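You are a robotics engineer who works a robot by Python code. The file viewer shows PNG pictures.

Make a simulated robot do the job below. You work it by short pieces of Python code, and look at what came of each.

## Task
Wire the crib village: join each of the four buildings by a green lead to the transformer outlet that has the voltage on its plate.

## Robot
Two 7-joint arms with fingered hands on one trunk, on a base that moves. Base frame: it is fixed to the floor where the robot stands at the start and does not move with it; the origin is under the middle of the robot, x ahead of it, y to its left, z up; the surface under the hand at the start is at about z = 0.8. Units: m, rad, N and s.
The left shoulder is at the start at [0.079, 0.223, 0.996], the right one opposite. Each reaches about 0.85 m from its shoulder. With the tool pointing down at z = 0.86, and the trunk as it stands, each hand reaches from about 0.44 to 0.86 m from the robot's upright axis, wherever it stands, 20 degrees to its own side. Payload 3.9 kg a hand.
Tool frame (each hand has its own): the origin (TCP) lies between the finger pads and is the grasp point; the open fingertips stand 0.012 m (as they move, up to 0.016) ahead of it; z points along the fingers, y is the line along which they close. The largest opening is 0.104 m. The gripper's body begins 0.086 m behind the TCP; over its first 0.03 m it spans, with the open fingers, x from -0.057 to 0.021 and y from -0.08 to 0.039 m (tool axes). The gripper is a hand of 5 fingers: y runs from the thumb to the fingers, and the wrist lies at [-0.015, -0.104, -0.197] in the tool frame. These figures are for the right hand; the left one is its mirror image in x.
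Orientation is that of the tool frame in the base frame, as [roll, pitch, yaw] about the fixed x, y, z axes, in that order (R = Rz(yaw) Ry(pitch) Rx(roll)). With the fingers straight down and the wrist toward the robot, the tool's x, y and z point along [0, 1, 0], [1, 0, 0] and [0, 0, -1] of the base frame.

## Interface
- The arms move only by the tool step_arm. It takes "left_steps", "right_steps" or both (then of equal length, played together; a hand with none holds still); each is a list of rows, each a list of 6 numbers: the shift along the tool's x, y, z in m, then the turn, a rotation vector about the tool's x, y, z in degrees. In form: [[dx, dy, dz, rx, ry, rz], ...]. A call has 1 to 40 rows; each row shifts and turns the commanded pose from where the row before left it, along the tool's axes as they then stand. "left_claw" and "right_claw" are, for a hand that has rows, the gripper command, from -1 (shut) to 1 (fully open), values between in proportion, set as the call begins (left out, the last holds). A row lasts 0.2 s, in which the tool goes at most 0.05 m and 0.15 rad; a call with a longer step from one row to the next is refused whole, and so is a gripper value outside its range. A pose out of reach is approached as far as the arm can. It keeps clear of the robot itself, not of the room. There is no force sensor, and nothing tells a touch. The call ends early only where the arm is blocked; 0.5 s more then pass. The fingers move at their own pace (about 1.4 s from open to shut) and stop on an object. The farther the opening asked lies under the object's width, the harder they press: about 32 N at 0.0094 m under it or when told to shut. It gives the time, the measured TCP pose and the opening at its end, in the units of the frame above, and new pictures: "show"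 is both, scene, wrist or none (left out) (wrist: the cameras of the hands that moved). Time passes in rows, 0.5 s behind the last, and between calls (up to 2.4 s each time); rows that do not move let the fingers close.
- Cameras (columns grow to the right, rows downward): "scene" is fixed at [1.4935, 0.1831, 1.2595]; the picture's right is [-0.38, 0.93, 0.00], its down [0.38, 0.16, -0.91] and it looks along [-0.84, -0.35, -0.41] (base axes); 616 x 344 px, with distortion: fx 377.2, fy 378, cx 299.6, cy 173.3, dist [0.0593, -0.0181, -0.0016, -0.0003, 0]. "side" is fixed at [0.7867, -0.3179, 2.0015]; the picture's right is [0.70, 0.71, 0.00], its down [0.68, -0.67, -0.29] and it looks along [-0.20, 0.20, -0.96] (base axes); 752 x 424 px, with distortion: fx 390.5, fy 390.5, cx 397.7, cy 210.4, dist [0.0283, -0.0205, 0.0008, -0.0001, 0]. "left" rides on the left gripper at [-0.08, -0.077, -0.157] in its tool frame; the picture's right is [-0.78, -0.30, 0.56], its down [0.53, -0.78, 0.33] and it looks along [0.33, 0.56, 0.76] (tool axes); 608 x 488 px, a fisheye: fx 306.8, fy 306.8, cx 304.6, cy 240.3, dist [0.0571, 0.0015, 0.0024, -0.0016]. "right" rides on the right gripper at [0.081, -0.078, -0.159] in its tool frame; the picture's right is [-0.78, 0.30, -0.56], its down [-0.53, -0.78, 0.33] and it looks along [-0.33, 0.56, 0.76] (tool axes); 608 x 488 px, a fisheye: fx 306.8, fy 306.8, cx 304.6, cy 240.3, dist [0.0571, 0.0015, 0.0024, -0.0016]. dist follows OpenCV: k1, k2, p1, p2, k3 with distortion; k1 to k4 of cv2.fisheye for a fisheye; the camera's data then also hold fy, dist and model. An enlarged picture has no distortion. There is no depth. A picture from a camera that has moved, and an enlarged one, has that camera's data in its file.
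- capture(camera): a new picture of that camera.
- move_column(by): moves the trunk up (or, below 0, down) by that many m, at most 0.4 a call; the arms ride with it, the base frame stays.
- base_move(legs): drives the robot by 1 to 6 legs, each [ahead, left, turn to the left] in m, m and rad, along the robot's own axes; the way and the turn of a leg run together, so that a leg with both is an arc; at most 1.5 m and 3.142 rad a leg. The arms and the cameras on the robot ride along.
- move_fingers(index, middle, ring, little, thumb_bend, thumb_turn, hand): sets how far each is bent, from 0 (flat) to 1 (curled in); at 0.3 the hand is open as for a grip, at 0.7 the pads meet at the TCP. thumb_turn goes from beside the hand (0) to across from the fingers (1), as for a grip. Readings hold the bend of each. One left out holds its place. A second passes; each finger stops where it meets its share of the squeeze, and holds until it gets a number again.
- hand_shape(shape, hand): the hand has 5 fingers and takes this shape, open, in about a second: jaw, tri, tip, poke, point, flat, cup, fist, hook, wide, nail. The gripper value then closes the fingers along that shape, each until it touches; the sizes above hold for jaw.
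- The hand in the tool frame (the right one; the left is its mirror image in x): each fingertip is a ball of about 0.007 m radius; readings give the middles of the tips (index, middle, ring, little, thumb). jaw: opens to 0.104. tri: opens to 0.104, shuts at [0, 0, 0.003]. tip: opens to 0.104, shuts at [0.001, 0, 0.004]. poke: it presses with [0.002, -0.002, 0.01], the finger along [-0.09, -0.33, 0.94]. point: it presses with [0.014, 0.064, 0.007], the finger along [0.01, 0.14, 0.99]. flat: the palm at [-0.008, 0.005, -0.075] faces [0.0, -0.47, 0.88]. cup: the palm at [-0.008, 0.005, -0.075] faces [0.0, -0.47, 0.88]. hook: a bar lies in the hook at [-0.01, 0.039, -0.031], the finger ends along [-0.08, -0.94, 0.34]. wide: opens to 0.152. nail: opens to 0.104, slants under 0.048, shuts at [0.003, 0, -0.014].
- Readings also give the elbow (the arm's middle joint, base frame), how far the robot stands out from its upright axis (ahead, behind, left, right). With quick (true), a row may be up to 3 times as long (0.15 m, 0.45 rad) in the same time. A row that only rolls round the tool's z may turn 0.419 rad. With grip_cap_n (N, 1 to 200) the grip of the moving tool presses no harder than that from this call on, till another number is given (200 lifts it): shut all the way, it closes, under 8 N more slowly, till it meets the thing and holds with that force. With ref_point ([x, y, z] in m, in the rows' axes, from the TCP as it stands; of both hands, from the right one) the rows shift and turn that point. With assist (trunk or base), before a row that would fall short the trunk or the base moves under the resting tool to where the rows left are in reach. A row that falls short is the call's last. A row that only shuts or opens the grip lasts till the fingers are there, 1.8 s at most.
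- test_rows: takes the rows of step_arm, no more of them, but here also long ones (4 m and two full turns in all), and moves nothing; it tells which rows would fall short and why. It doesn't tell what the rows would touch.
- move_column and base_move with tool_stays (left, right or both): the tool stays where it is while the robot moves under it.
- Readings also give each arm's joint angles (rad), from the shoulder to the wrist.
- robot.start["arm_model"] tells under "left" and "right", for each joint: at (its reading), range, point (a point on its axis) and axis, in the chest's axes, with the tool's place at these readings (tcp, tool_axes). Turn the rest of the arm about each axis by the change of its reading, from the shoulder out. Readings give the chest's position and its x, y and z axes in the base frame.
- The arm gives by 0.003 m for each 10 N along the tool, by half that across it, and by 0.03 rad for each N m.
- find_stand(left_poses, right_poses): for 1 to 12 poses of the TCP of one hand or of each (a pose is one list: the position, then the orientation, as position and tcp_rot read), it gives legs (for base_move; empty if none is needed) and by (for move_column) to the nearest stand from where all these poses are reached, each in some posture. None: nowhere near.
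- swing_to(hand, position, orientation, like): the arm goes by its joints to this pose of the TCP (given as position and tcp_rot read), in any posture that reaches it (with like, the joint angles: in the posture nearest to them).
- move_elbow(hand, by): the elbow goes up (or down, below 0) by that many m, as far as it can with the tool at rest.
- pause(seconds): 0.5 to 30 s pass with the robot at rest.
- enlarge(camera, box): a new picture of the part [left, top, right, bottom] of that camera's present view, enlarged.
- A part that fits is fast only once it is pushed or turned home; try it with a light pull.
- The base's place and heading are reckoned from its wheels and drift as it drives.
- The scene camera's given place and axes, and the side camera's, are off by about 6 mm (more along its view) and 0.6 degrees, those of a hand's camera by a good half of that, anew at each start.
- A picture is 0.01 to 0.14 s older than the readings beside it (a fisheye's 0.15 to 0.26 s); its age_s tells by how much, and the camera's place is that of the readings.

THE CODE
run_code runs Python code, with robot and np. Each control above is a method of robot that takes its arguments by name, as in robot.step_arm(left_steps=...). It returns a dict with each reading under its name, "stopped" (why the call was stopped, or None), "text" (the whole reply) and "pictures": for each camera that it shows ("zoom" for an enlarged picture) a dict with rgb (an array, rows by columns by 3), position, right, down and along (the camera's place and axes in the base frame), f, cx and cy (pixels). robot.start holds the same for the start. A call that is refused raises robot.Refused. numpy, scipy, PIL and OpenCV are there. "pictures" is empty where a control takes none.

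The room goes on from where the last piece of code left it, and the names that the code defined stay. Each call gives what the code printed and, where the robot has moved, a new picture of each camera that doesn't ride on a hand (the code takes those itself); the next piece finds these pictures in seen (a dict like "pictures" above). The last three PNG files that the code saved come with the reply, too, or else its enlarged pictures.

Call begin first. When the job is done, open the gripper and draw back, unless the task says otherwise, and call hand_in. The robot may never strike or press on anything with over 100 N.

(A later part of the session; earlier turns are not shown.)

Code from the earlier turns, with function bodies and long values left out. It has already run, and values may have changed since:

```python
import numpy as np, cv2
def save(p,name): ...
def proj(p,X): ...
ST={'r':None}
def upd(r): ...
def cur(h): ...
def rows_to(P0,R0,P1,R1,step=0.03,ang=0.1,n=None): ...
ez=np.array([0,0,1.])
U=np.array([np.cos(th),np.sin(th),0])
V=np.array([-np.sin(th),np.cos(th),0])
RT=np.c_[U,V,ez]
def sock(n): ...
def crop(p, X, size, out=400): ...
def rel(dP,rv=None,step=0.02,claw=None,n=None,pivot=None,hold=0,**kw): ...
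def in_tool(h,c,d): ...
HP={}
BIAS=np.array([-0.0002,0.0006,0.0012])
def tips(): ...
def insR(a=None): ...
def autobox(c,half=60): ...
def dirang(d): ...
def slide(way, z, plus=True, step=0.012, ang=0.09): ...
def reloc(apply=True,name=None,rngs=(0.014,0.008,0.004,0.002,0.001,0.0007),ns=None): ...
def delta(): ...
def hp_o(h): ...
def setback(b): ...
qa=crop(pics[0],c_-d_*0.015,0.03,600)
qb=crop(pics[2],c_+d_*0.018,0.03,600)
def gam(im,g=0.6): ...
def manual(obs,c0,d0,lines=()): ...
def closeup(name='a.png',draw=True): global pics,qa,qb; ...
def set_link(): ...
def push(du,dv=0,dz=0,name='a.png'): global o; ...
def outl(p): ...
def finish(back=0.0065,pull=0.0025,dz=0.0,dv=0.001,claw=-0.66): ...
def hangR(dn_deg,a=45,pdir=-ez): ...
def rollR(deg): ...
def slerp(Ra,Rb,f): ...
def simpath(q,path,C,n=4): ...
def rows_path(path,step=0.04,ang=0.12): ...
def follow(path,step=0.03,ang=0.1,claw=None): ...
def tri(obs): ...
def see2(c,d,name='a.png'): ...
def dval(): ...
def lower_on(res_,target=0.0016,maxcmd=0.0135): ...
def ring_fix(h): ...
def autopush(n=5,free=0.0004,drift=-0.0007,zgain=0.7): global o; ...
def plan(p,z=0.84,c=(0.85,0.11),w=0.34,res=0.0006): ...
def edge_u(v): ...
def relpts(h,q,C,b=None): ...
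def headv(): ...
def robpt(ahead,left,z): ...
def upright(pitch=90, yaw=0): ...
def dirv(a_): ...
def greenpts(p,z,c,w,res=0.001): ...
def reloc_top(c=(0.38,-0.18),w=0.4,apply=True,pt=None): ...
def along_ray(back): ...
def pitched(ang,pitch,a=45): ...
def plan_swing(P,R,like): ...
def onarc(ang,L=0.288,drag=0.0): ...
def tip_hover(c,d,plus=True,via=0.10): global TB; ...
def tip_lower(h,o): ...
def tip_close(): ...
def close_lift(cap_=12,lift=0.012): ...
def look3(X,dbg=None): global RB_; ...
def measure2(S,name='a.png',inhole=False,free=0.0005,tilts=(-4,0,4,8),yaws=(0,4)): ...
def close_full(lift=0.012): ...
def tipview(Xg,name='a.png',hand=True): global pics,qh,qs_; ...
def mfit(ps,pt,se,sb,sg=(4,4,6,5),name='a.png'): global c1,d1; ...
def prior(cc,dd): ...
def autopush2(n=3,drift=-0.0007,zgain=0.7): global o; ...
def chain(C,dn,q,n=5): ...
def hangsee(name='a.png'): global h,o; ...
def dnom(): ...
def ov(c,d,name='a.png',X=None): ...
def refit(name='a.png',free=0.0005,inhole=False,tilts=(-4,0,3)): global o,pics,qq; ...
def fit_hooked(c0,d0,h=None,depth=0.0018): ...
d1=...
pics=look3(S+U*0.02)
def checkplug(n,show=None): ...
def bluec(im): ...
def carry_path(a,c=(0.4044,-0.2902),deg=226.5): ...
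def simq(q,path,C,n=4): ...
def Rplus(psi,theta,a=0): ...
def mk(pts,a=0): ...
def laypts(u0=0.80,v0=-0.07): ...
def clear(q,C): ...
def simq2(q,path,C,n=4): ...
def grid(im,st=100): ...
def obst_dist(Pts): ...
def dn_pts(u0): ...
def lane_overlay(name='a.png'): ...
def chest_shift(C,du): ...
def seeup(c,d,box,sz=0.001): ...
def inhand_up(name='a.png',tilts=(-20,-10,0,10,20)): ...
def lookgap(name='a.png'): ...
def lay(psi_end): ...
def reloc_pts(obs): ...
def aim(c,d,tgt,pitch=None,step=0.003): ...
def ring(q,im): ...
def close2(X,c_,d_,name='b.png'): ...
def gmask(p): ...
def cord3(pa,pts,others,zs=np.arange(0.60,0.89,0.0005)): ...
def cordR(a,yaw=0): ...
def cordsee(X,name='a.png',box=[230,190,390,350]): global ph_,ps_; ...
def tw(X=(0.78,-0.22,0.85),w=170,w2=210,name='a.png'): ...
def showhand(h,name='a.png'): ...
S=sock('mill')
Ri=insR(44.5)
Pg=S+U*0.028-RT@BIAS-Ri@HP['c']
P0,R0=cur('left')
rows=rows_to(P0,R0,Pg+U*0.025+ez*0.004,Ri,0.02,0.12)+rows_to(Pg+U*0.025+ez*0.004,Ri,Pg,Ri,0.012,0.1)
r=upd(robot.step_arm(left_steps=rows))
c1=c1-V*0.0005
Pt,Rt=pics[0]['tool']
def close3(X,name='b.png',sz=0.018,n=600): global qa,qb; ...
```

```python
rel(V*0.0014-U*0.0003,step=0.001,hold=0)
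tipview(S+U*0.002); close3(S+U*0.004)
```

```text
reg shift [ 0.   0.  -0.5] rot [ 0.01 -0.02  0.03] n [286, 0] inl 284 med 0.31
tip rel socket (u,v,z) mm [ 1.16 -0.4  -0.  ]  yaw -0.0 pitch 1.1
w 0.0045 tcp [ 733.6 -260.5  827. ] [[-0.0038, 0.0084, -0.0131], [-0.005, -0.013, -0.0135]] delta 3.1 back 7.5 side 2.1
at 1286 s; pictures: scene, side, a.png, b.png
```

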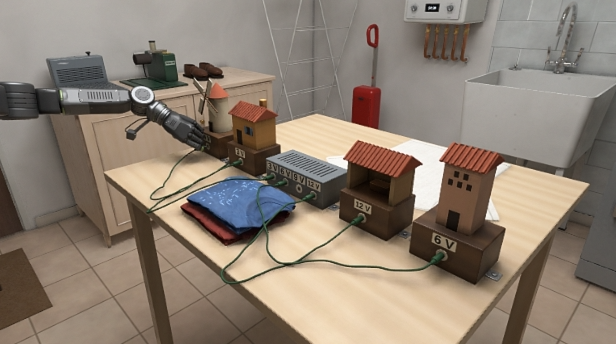

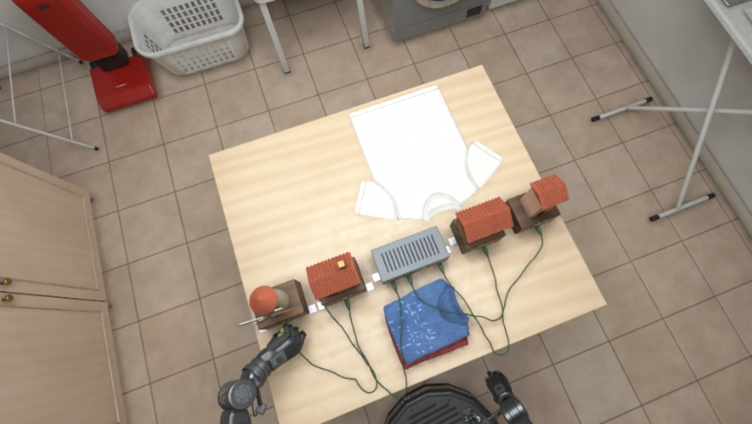

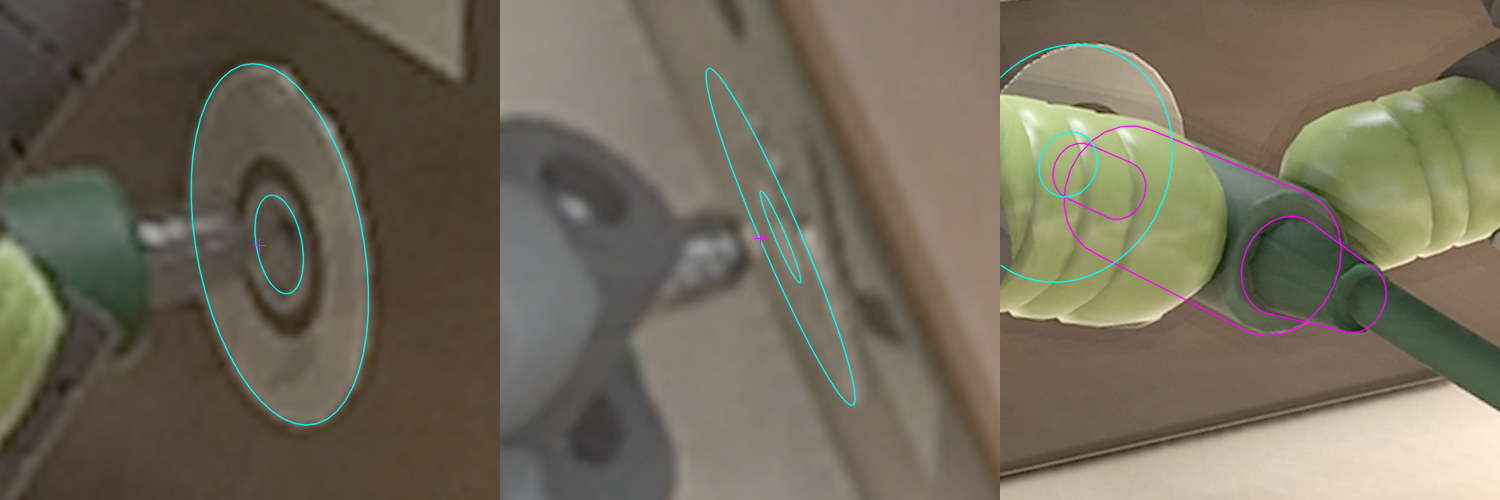

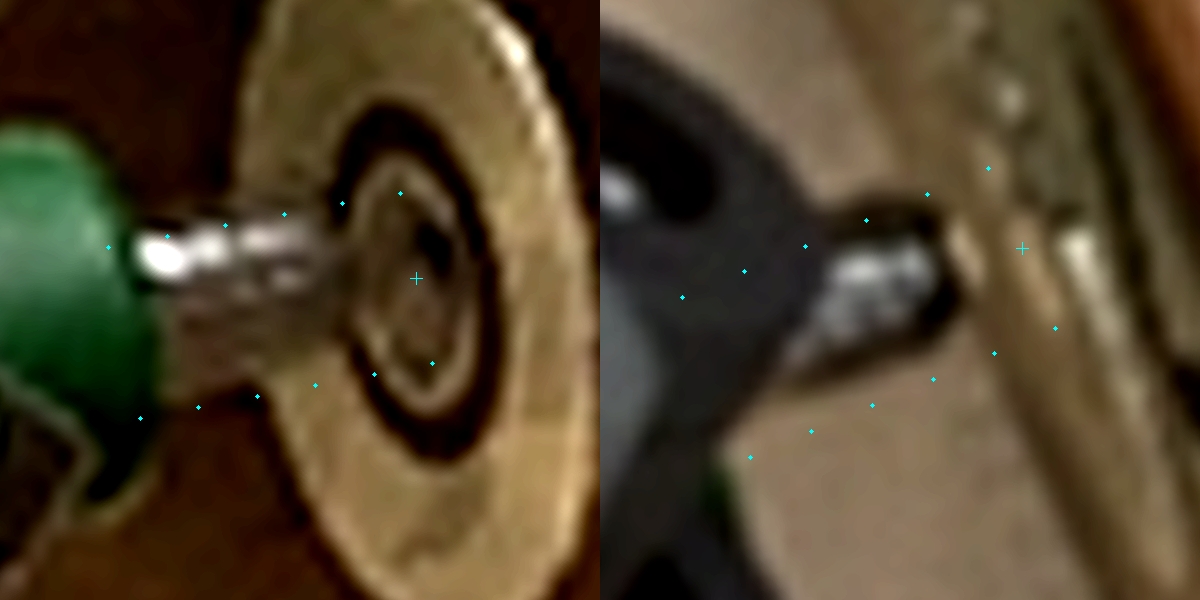

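```python
rel(V*0.0008-U*0.0013-ez*0.0004,step=0.001,hold=0)
tipview(S+U*0.002); close3(S+U*0.004)
```

```text
reg shift [ 0.7  0.3 -1.2] rot [-0.02 -0.04  0.  ] n [291, 0] inl 290 med 0.27
tip rel socket (u,v,z) mm [-0.97  0.75 -0.71]  yaw -0.0 pitch 1.1
w 0.0046 tcp [ 731.5 -259.3  826.3] [[-0.0038, 0.0084, -0.0131], [-0.0043, -0.0133, -0.0147]] delta 3.8 back 7.6 side 1.9
at 1288 s; pictures: scene, side, a.png, b.png
```

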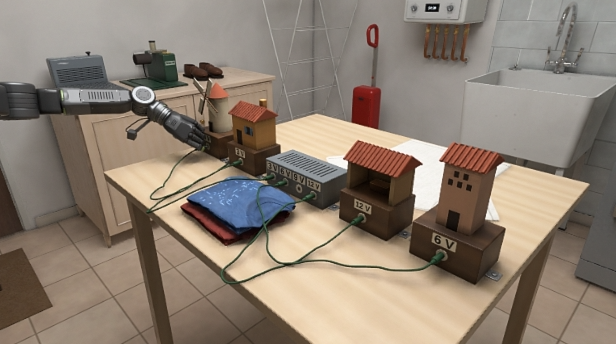

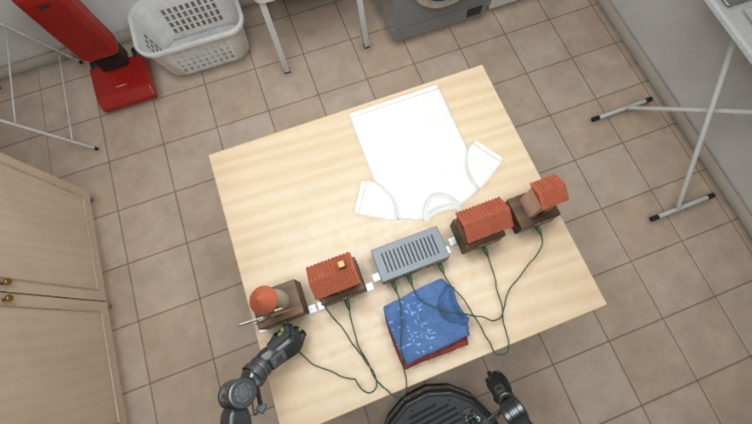

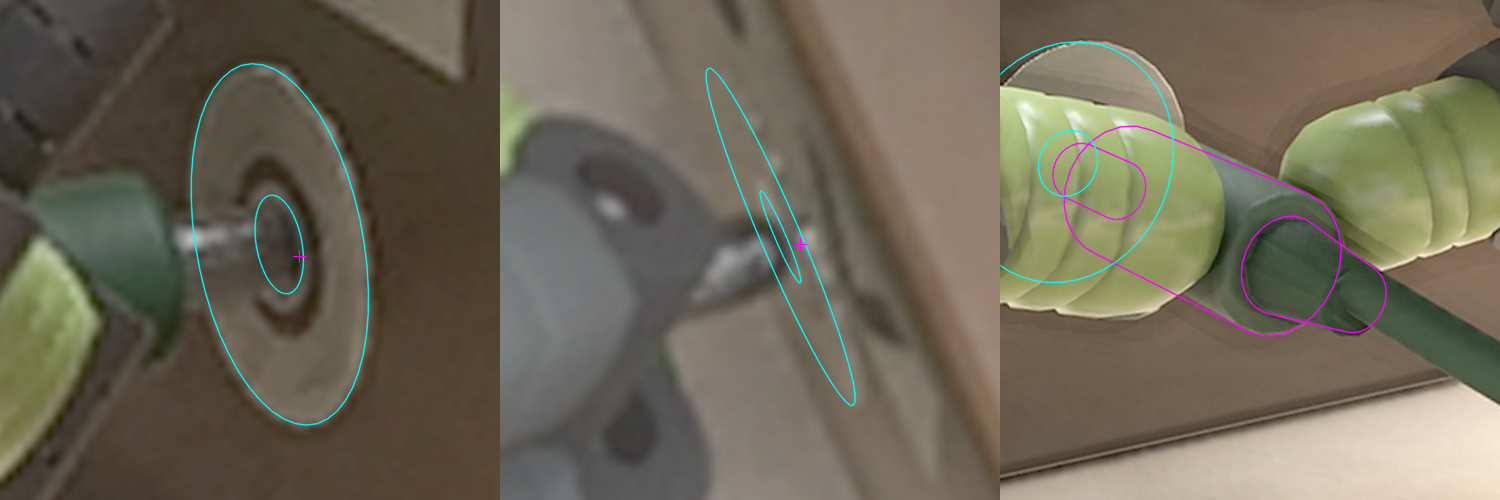

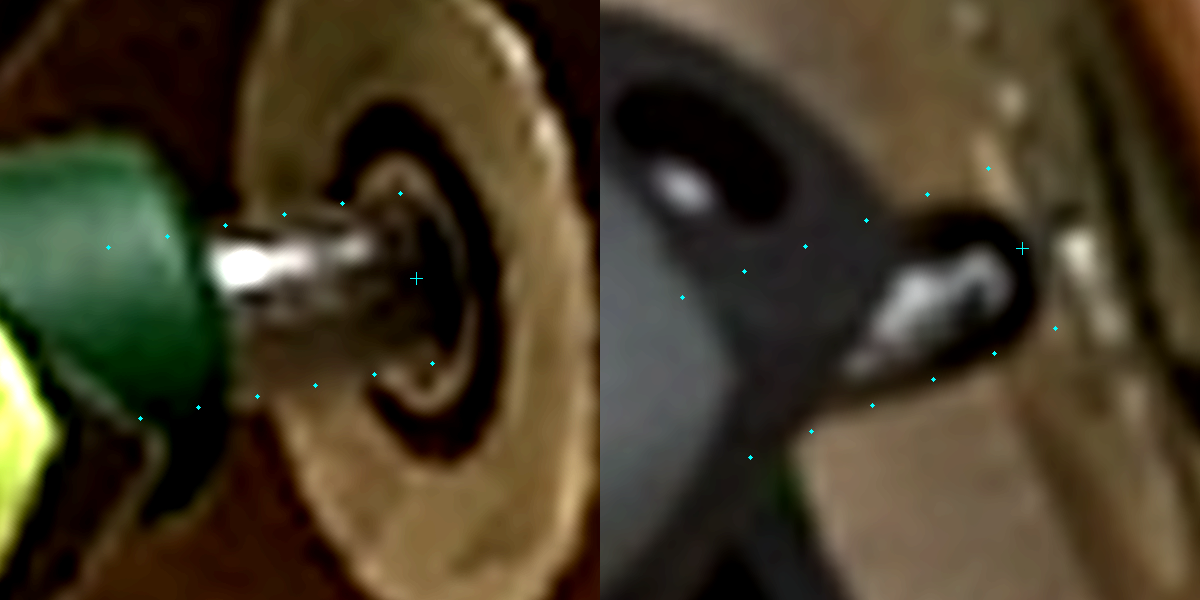

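```python
rel(-U*0.003-V*0.0003-ez*0.0002,step=0.001,hold=0)
tipview(S+U*0.002); close3(S+U*0.004)
```

```text
reg shift [ 0.8  0.7 -0.1] rot [-0.06 -0.02 -0.01] n [284, 0] inl 281 med 0.27
tip rel socket (u,v,z) mm [-1.87  0.46 -0.27]  yaw -0.0 pitch 1.0
w 0.0035 tcp [ 730.5 -259.6  826.7] [[-0.0038, 0.0084, -0.0131], [-0.0041, -0.0127, -0.0138]] delta 3.6 back 7.3 side 2.2
at 1289 s; pictures: scene, side, a.png, b.png
```

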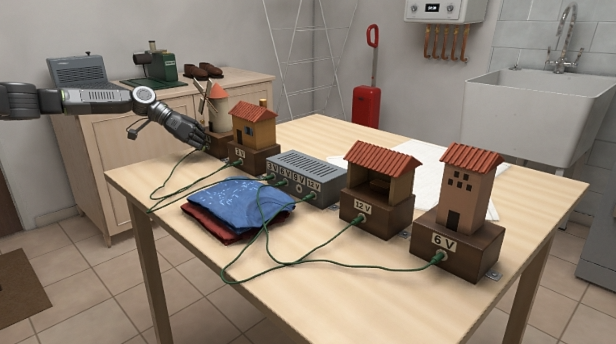

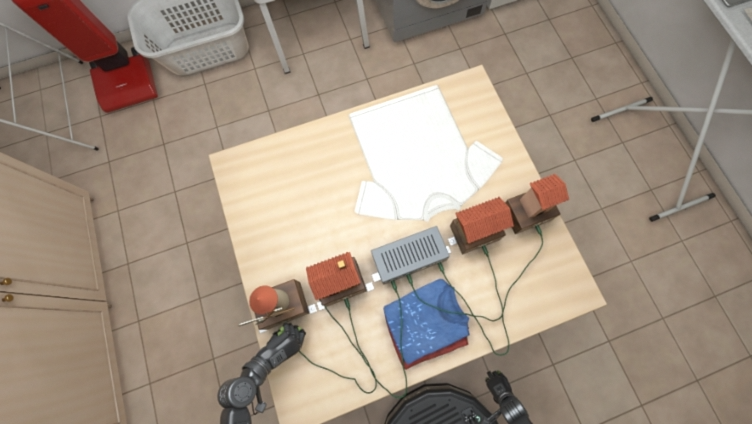

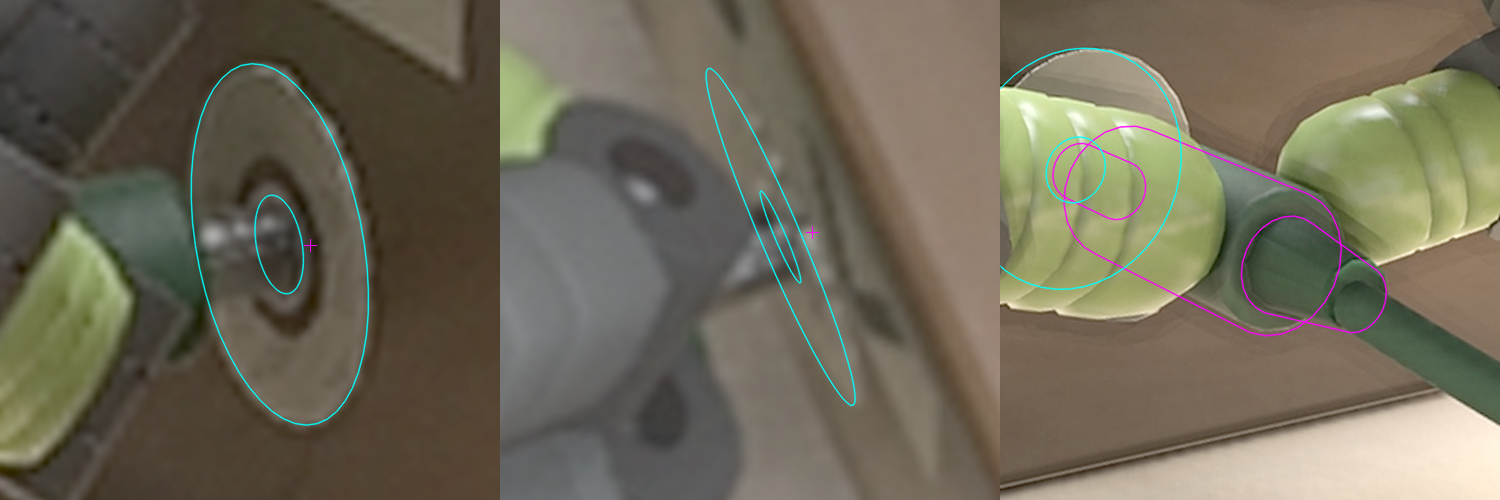

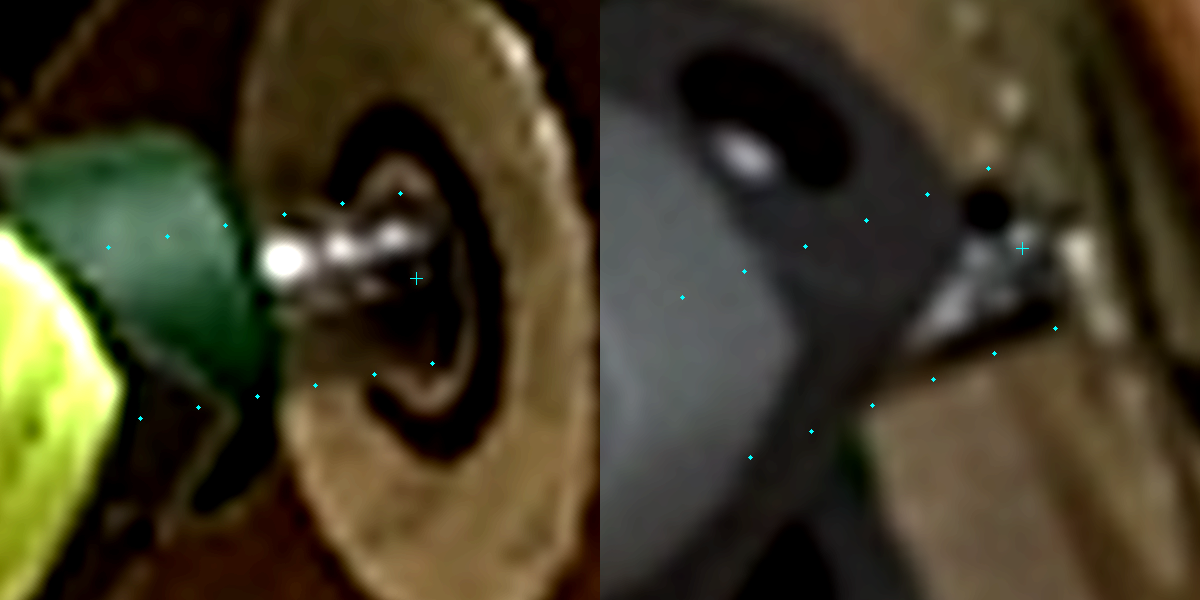

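```python
rel(-U*0.003-V*0.0002-ez*0.0002,step=0.001,hold=0)
o=refit(inhole=True); close3(S+U*0.004)
```

```text
reg shift [ 0.6  0.4 -0. ] rot [-0.01 -0.02 -0.01] n [282, 0] inl 281 med 0.30
tip rel socket (u,v,z) mm [-2.2   0.21  0.1 ]  yaw -1.4 pitch 1.0
[14, 4, 4] med 0.27 cam [ 0.1  0.  -0.1] in tool [-1.4 -4.7 -7. ] [ 0.727 -0.083  0.682] w 0.0033 delta 3.0 back 6.5 side 2.6 tcp [ 729.4 -260.   826.6]
at 1290 s; pictures: scene, side, a.png, b.png
```

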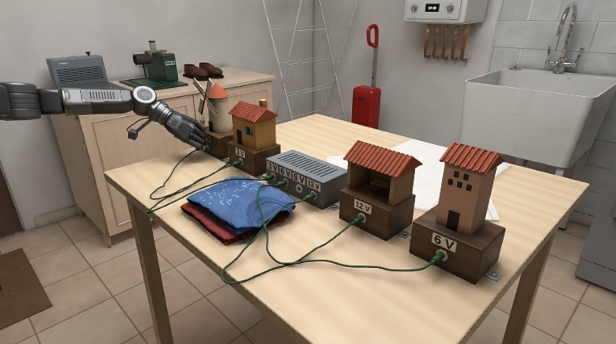

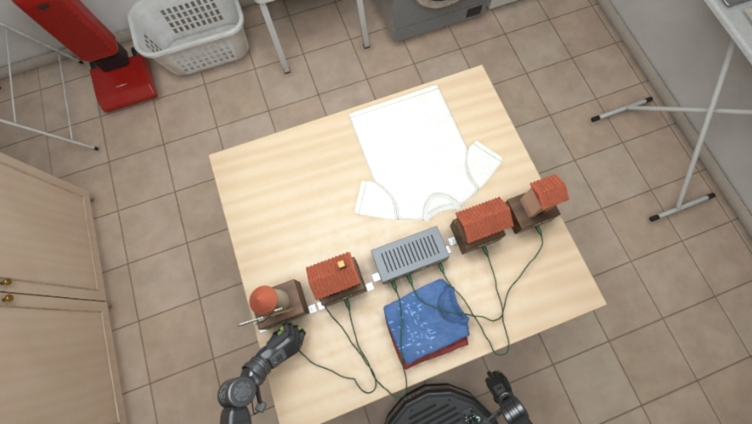

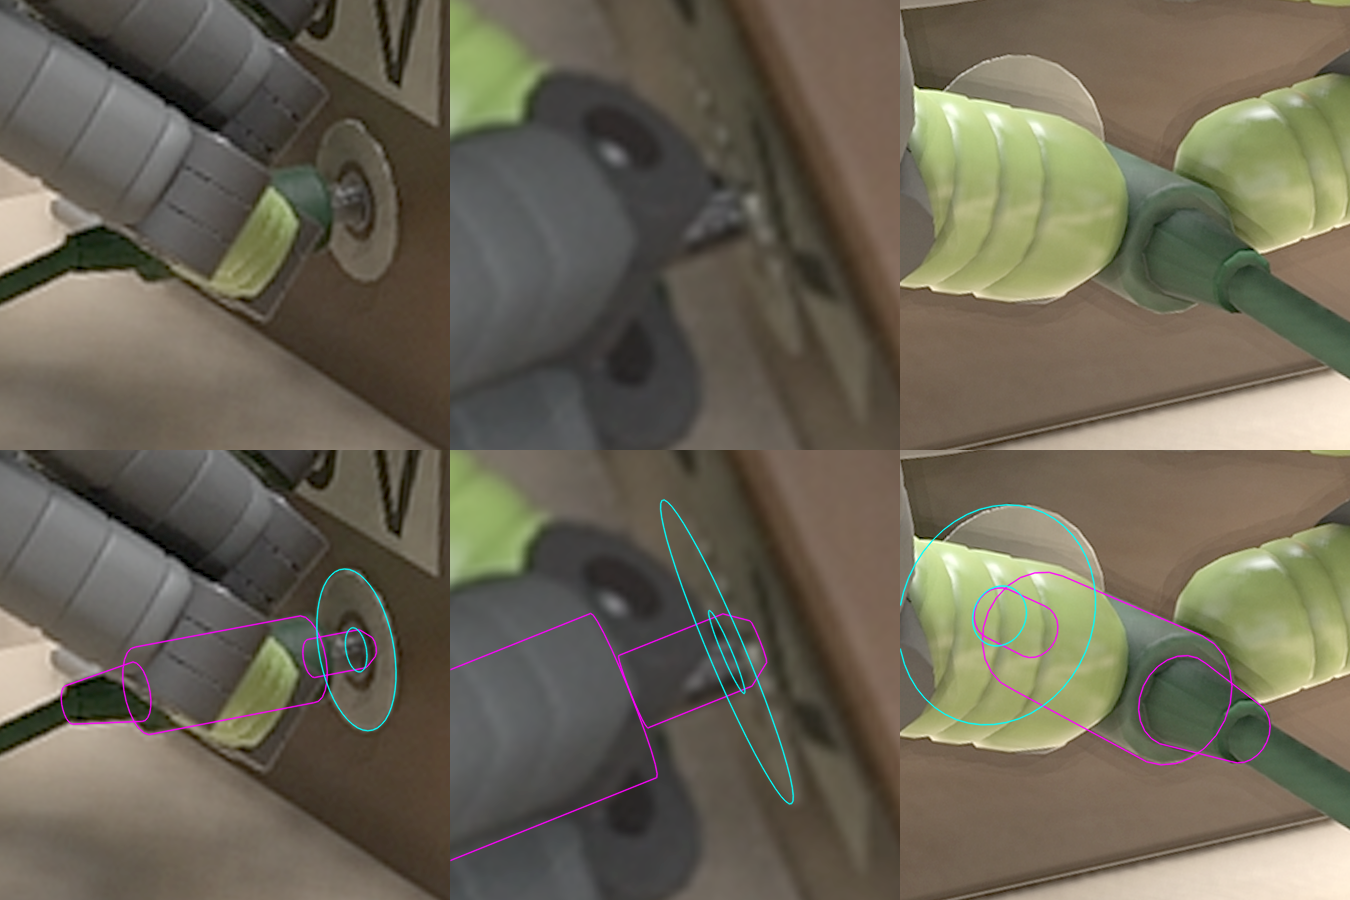

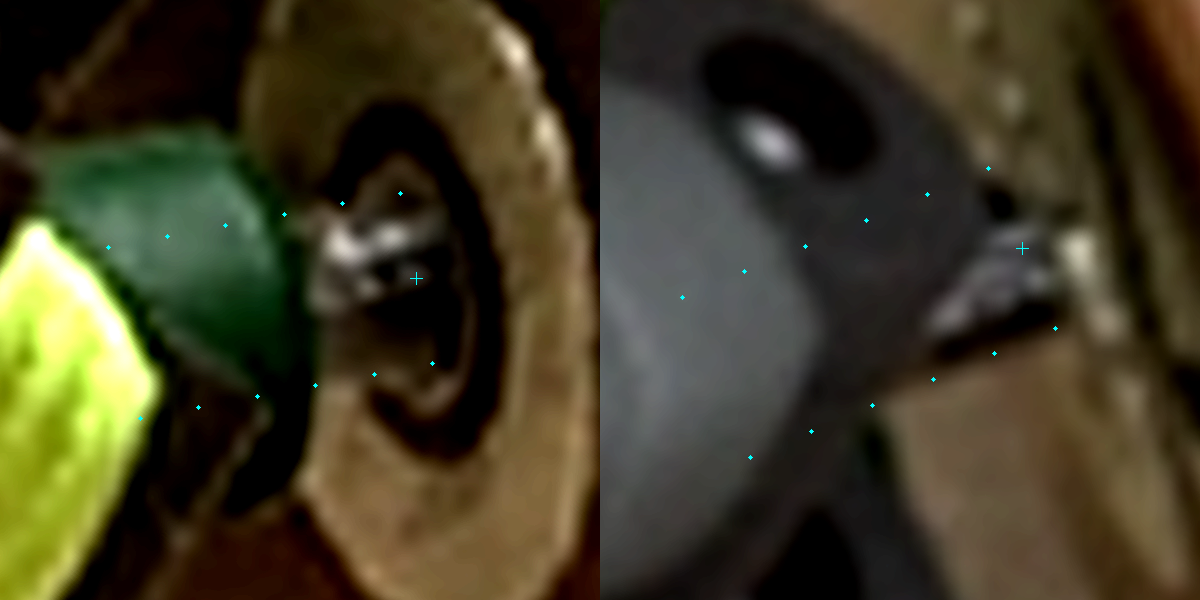

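```python
rel(-U*0.003-V*0.0002-ez*0.0002,step=0.001,hold=0)
o=refit(inhole=True); close3(S+U*0.004)
```

```text
reg shift [0.9 0.8 0.3] rot [-0.   -0.01 -0.02] n [290, 0] inl 290 med 0.31
tip rel socket (u,v,z) mm [-4.18  0.2   0.18]  yaw -0.4 pitch 1.3
[13, 7, 2] med 0.22 cam [ 0.1  0.1 -0.2] in tool [-1.6 -4.8 -7.1] [ 0.73  -0.103  0.676] w 0.0034 delta 2.6 back 6.4 side 2.7 tcp [ 727.2 -259.5  826.7]
at 1291 s; pictures: scene, side, a.png, b.png
```

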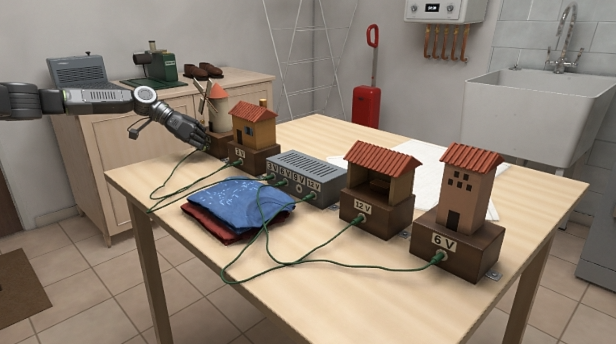

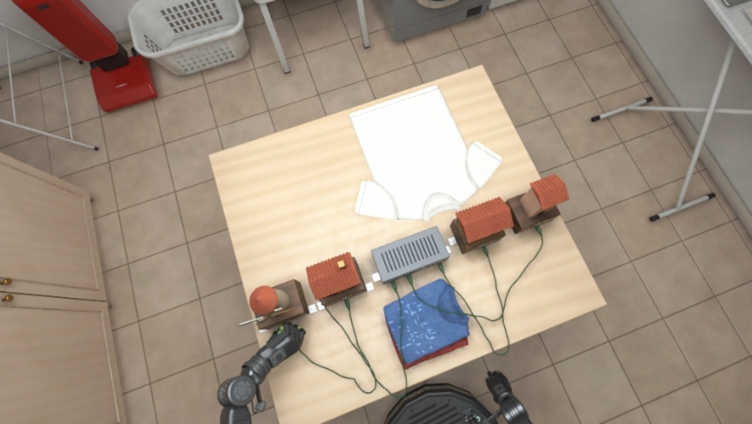

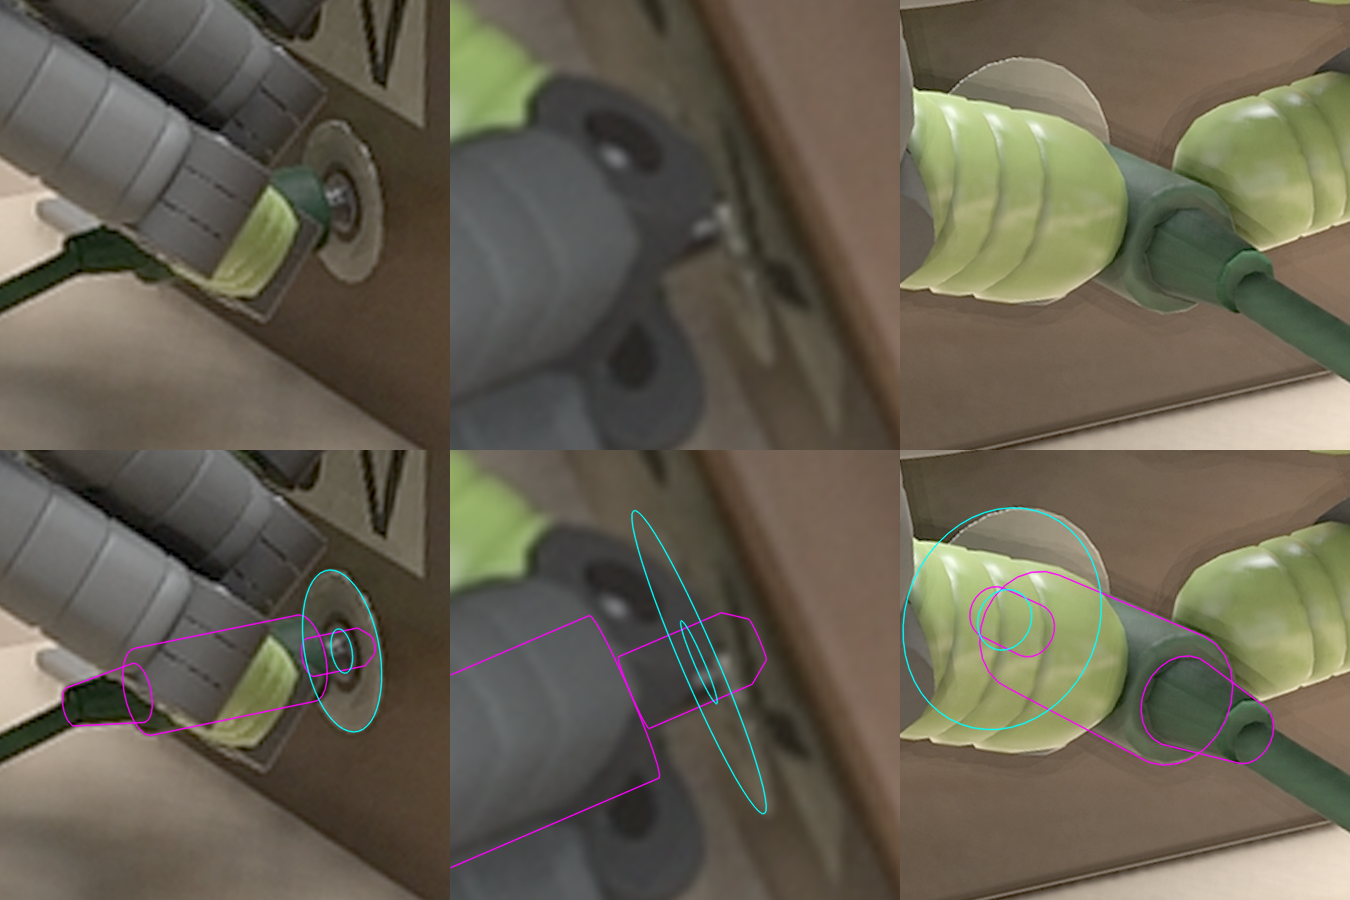

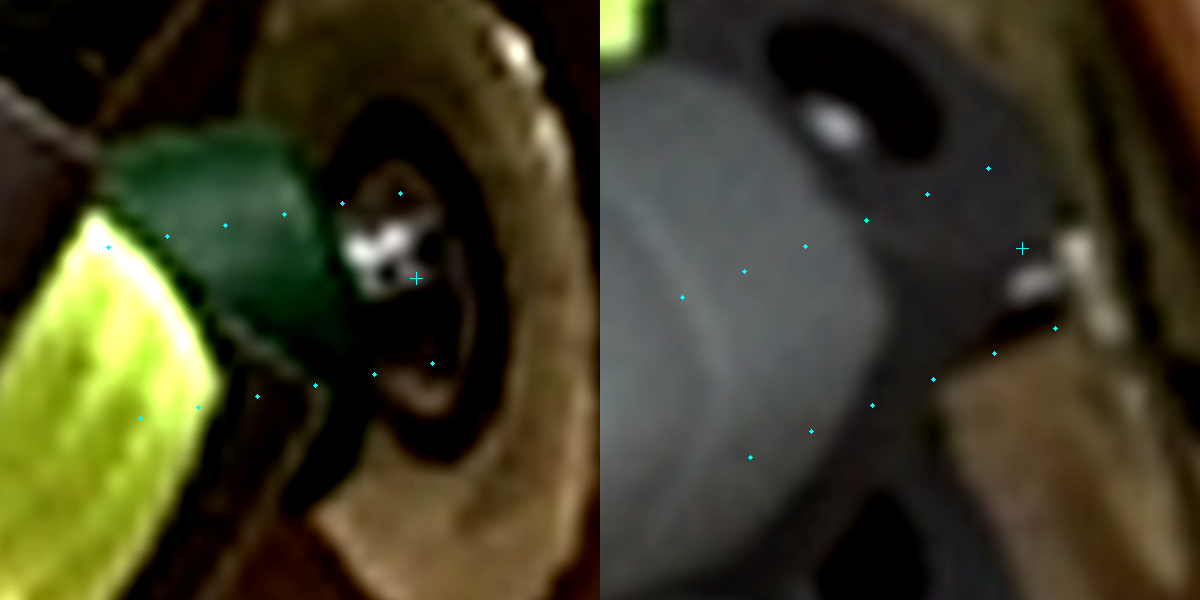

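```python
for i in range(2):
    rel(-U*0.0028-V*0.0002-ez*0.0001,step=0.001,hold=0)
    o=refit(inhole=True)
    if ST['r']['left_grip_width']<0.0015 or dval()>0.005: break
close3(S+U*0.004)
```

```text
reg shift [ 1.1  0.4 -1.3] rot [-0.03 -0.04 -0.05] n [219, 0] inl 219 med 0.21
tip rel socket (u,v,z) mm [-7.26  0.15  0.5 ]  yaw -0.8 pitch 2.7
[14, 8, 1] med 0.21 cam [ 0.2  0.2 -0. ] in tool [-1.6 -4.4 -6.4] [ 0.746 -0.095  0.66 ] w 0.0035 delta 3.2 back 6.8 side 2.3 tcp [ 724.4 -260.3  826.8]
reg shift [ 0.   0.8 -0.4] rot [-0.03 -0.02  0.01] n [288, 3] inl 286 med 0.27
tip rel socket (u,v,z) mm [-7.76  0.06  0.32]  yaw -1.0 pitch 2.5
[14, 4, 2] med 0.24 cam [ 0.4  0.2 -0.5] in tool [-2.6 -5.3 -8.3] [ 0.743 -0.091  0.663] w 0.0032 delta 3.2 back 5.2 side 3.2 tcp [ 721.8 -259.5  826.7]
at 1292 s; pictures: scene, side, a.png, b.png
```

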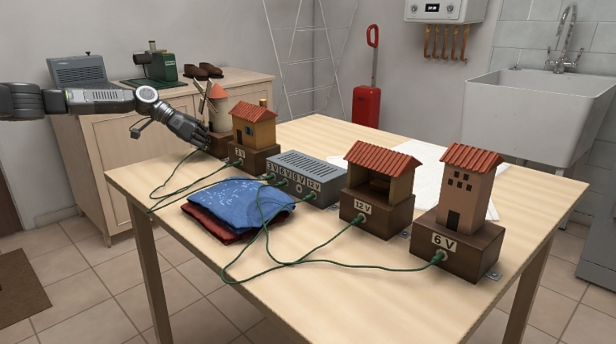

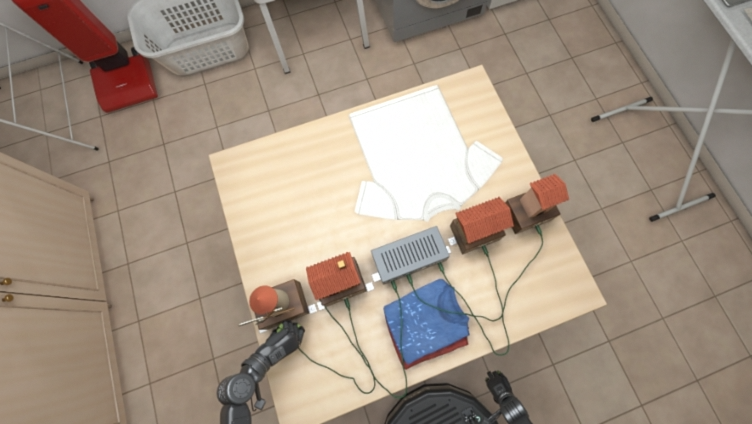

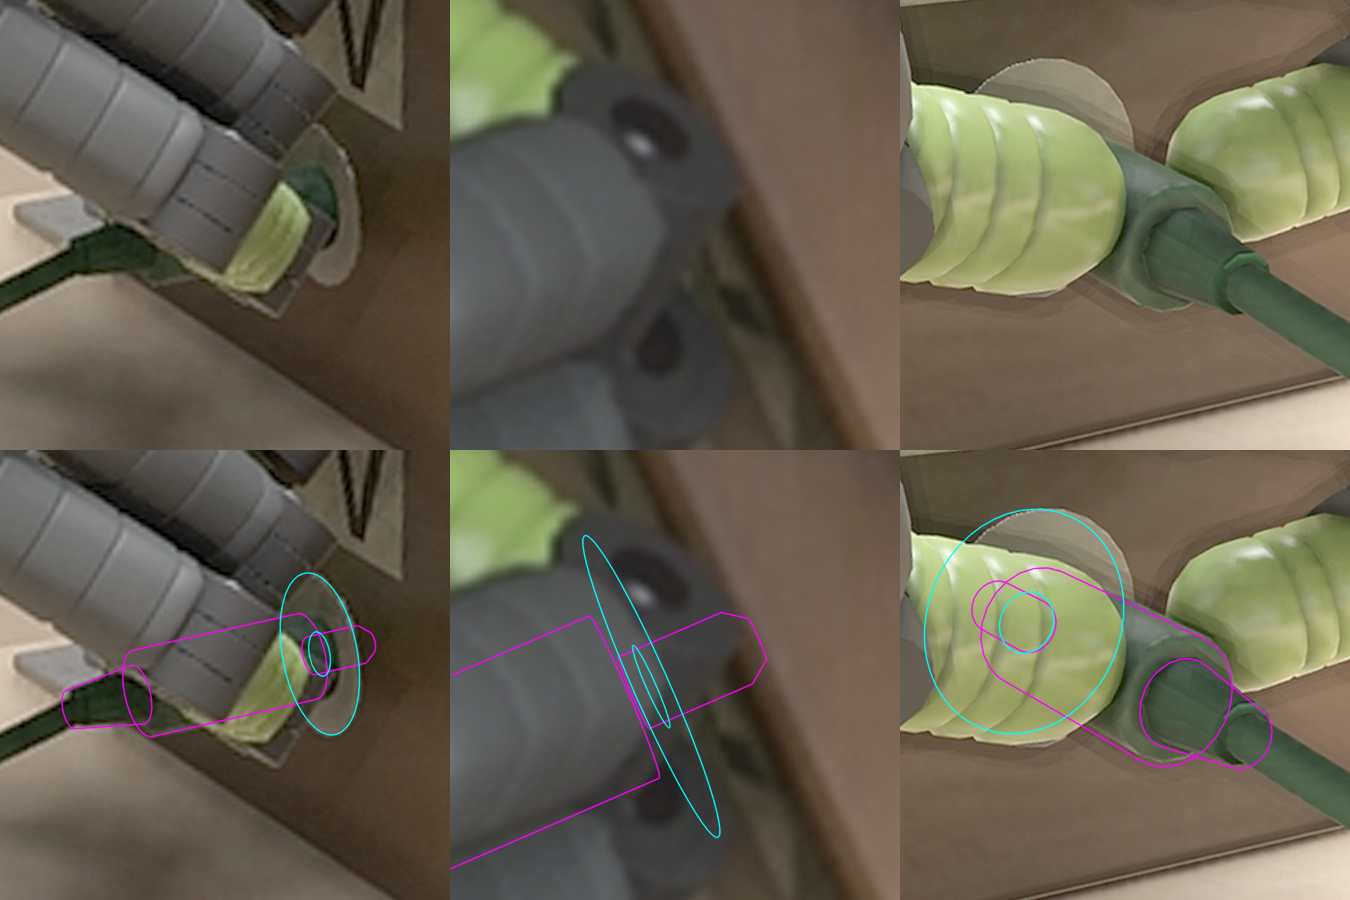

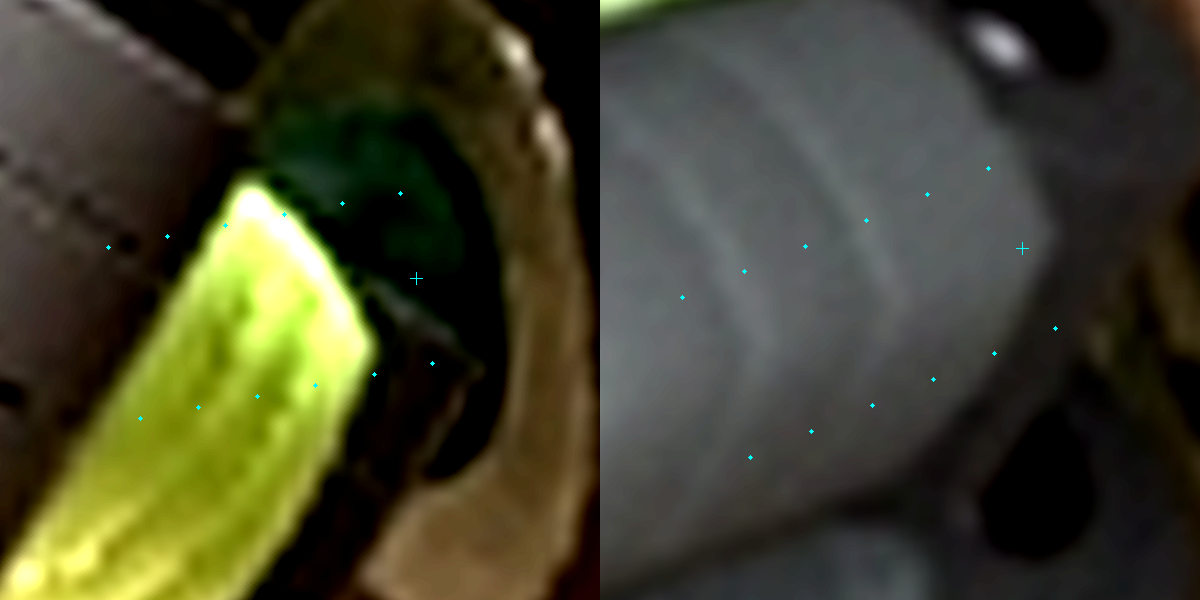

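```python
old=crop(pics[1],S+U*0.018,0.05,600)
rel(-U*0.0022,step=0.001,hold=1)
HP['c']=HP['c']+HP['d']*0.0006
o=refit(inhole=True); new=crop(pics[1],S+U*0.018,0.05,600)
save(np.hstack([gam(old['rgb'],0.55),gam(new['rgb'],0.55)]),'b.png')
```

```text
reg shift [-0.1  0.9 -0.3] rot [-0.04 -0.02 -0.01] n [290, 4] inl 287 med 0.28
tip rel socket (u,v,z) mm [-7.72  0.06  0.16]  yaw -0.5 pitch 1.5
[15, 6, 2] med 0.28 cam [ 0.3  0.  -0.7] in tool [-3.  -5.2 -8.7] [ 0.732 -0.1    0.674] w 0.0034 delta 3.3 back 5.0 side 3.4 tcp [ 721.4 -259.1  827. ]
at 1293 s; pictures: scene, side, a.png, b.png
```

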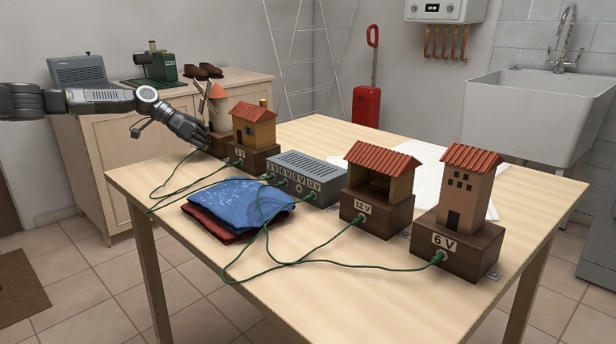

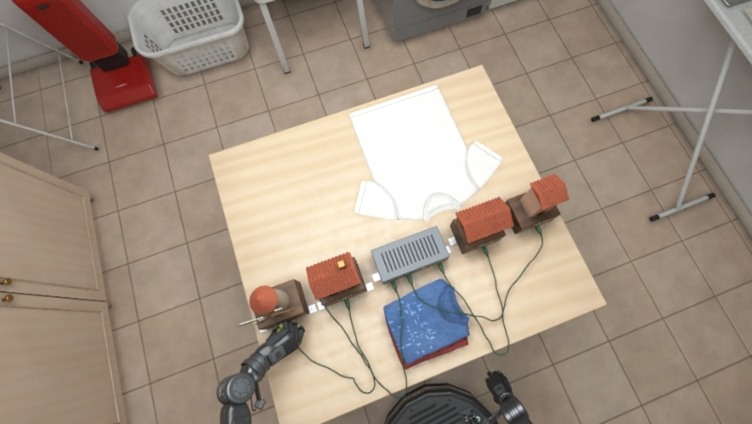

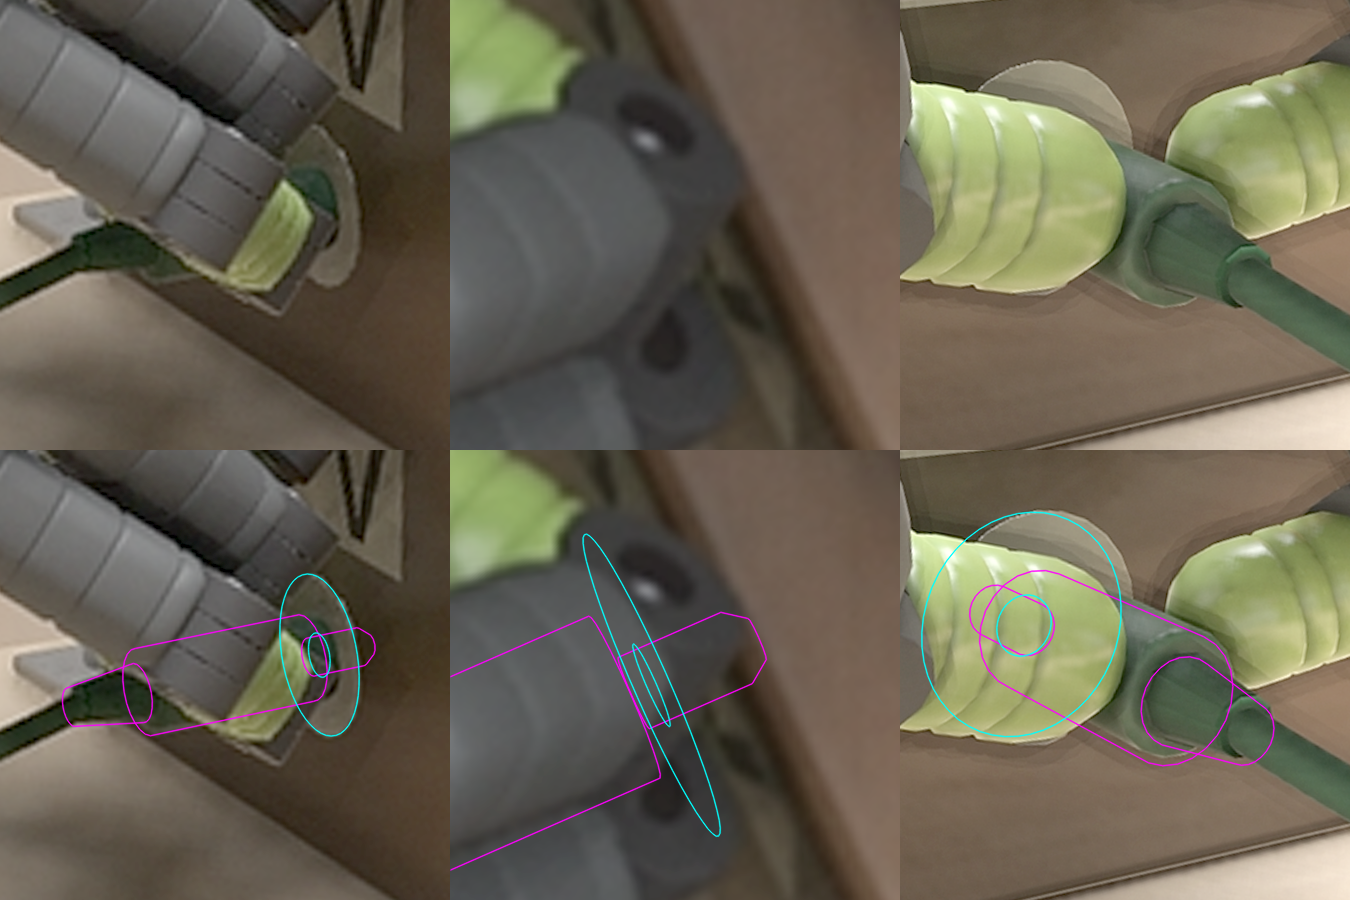

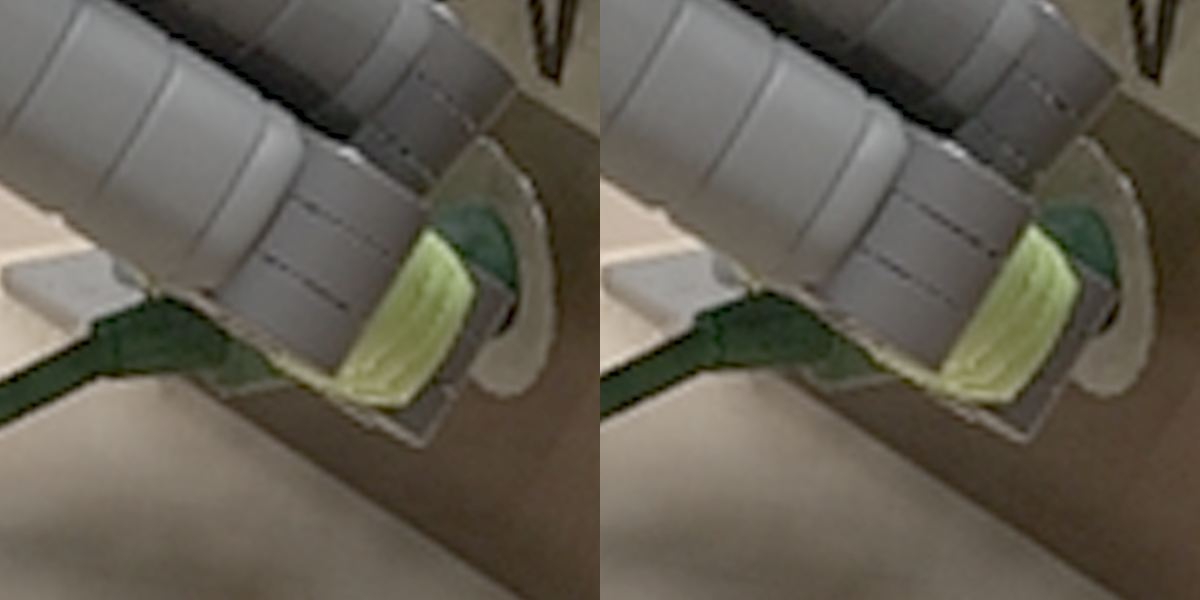

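```python
finish(back=0.007,pull=0.0025,dv=0.0005,dz=0.0003)
checkplug('mill',show='a.png')
```

```text
reg shift [ 1.3  0.4 -0.9] rot [-0.04 -0.04  0.01] n [303, 6] inl 306 med 0.30
 n [13, 5, 2] med 0.25 cam [ 0.4  0.4 -0.2] in tool [-2.4 -4.  -6.8] [ 0.729 -0.097  0.677] w 0.0024 tcp [ 723.2 -260.5  827.2]
tip rel socket (u,v,z) mm [-7.75 -0.01  0.13]  yaw -0.4 pitch 1.4
reg shift [ 1.2 -0.4 -1.7] rot [ 0.02 -0.06  0.04] n [281, 6] inl 284 med 0.33
 n [12, 6, 3] med 0.24 cam [ 0.4  0.4 -0.1] in tool [-1.9 -3.8 -6.2] [ 0.736 -0.109  0.668] w 0.0015 tcp [ 724.  -260.7  827.1]
tip rel socket (u,v,z) mm [-7.73 -0.2   0.15]  yaw 0.4 pitch 2.1
[[-0.0052, 0.0092, -0.012], [-0.0024, -0.0124, -0.0144]]
open 0.0178
[25, 45]
tip rel socket (u,v,z) mm [-9.32  0.17  0.16]  yaw 0.7 pitch 2.2
mill [24, 45] tip rel socket (u,v,z) mm [-9.32  0.14  0.1 ]  yaw 0.8 pitch 2.1
at 1303 s; pictures: scene, side, b.png
```

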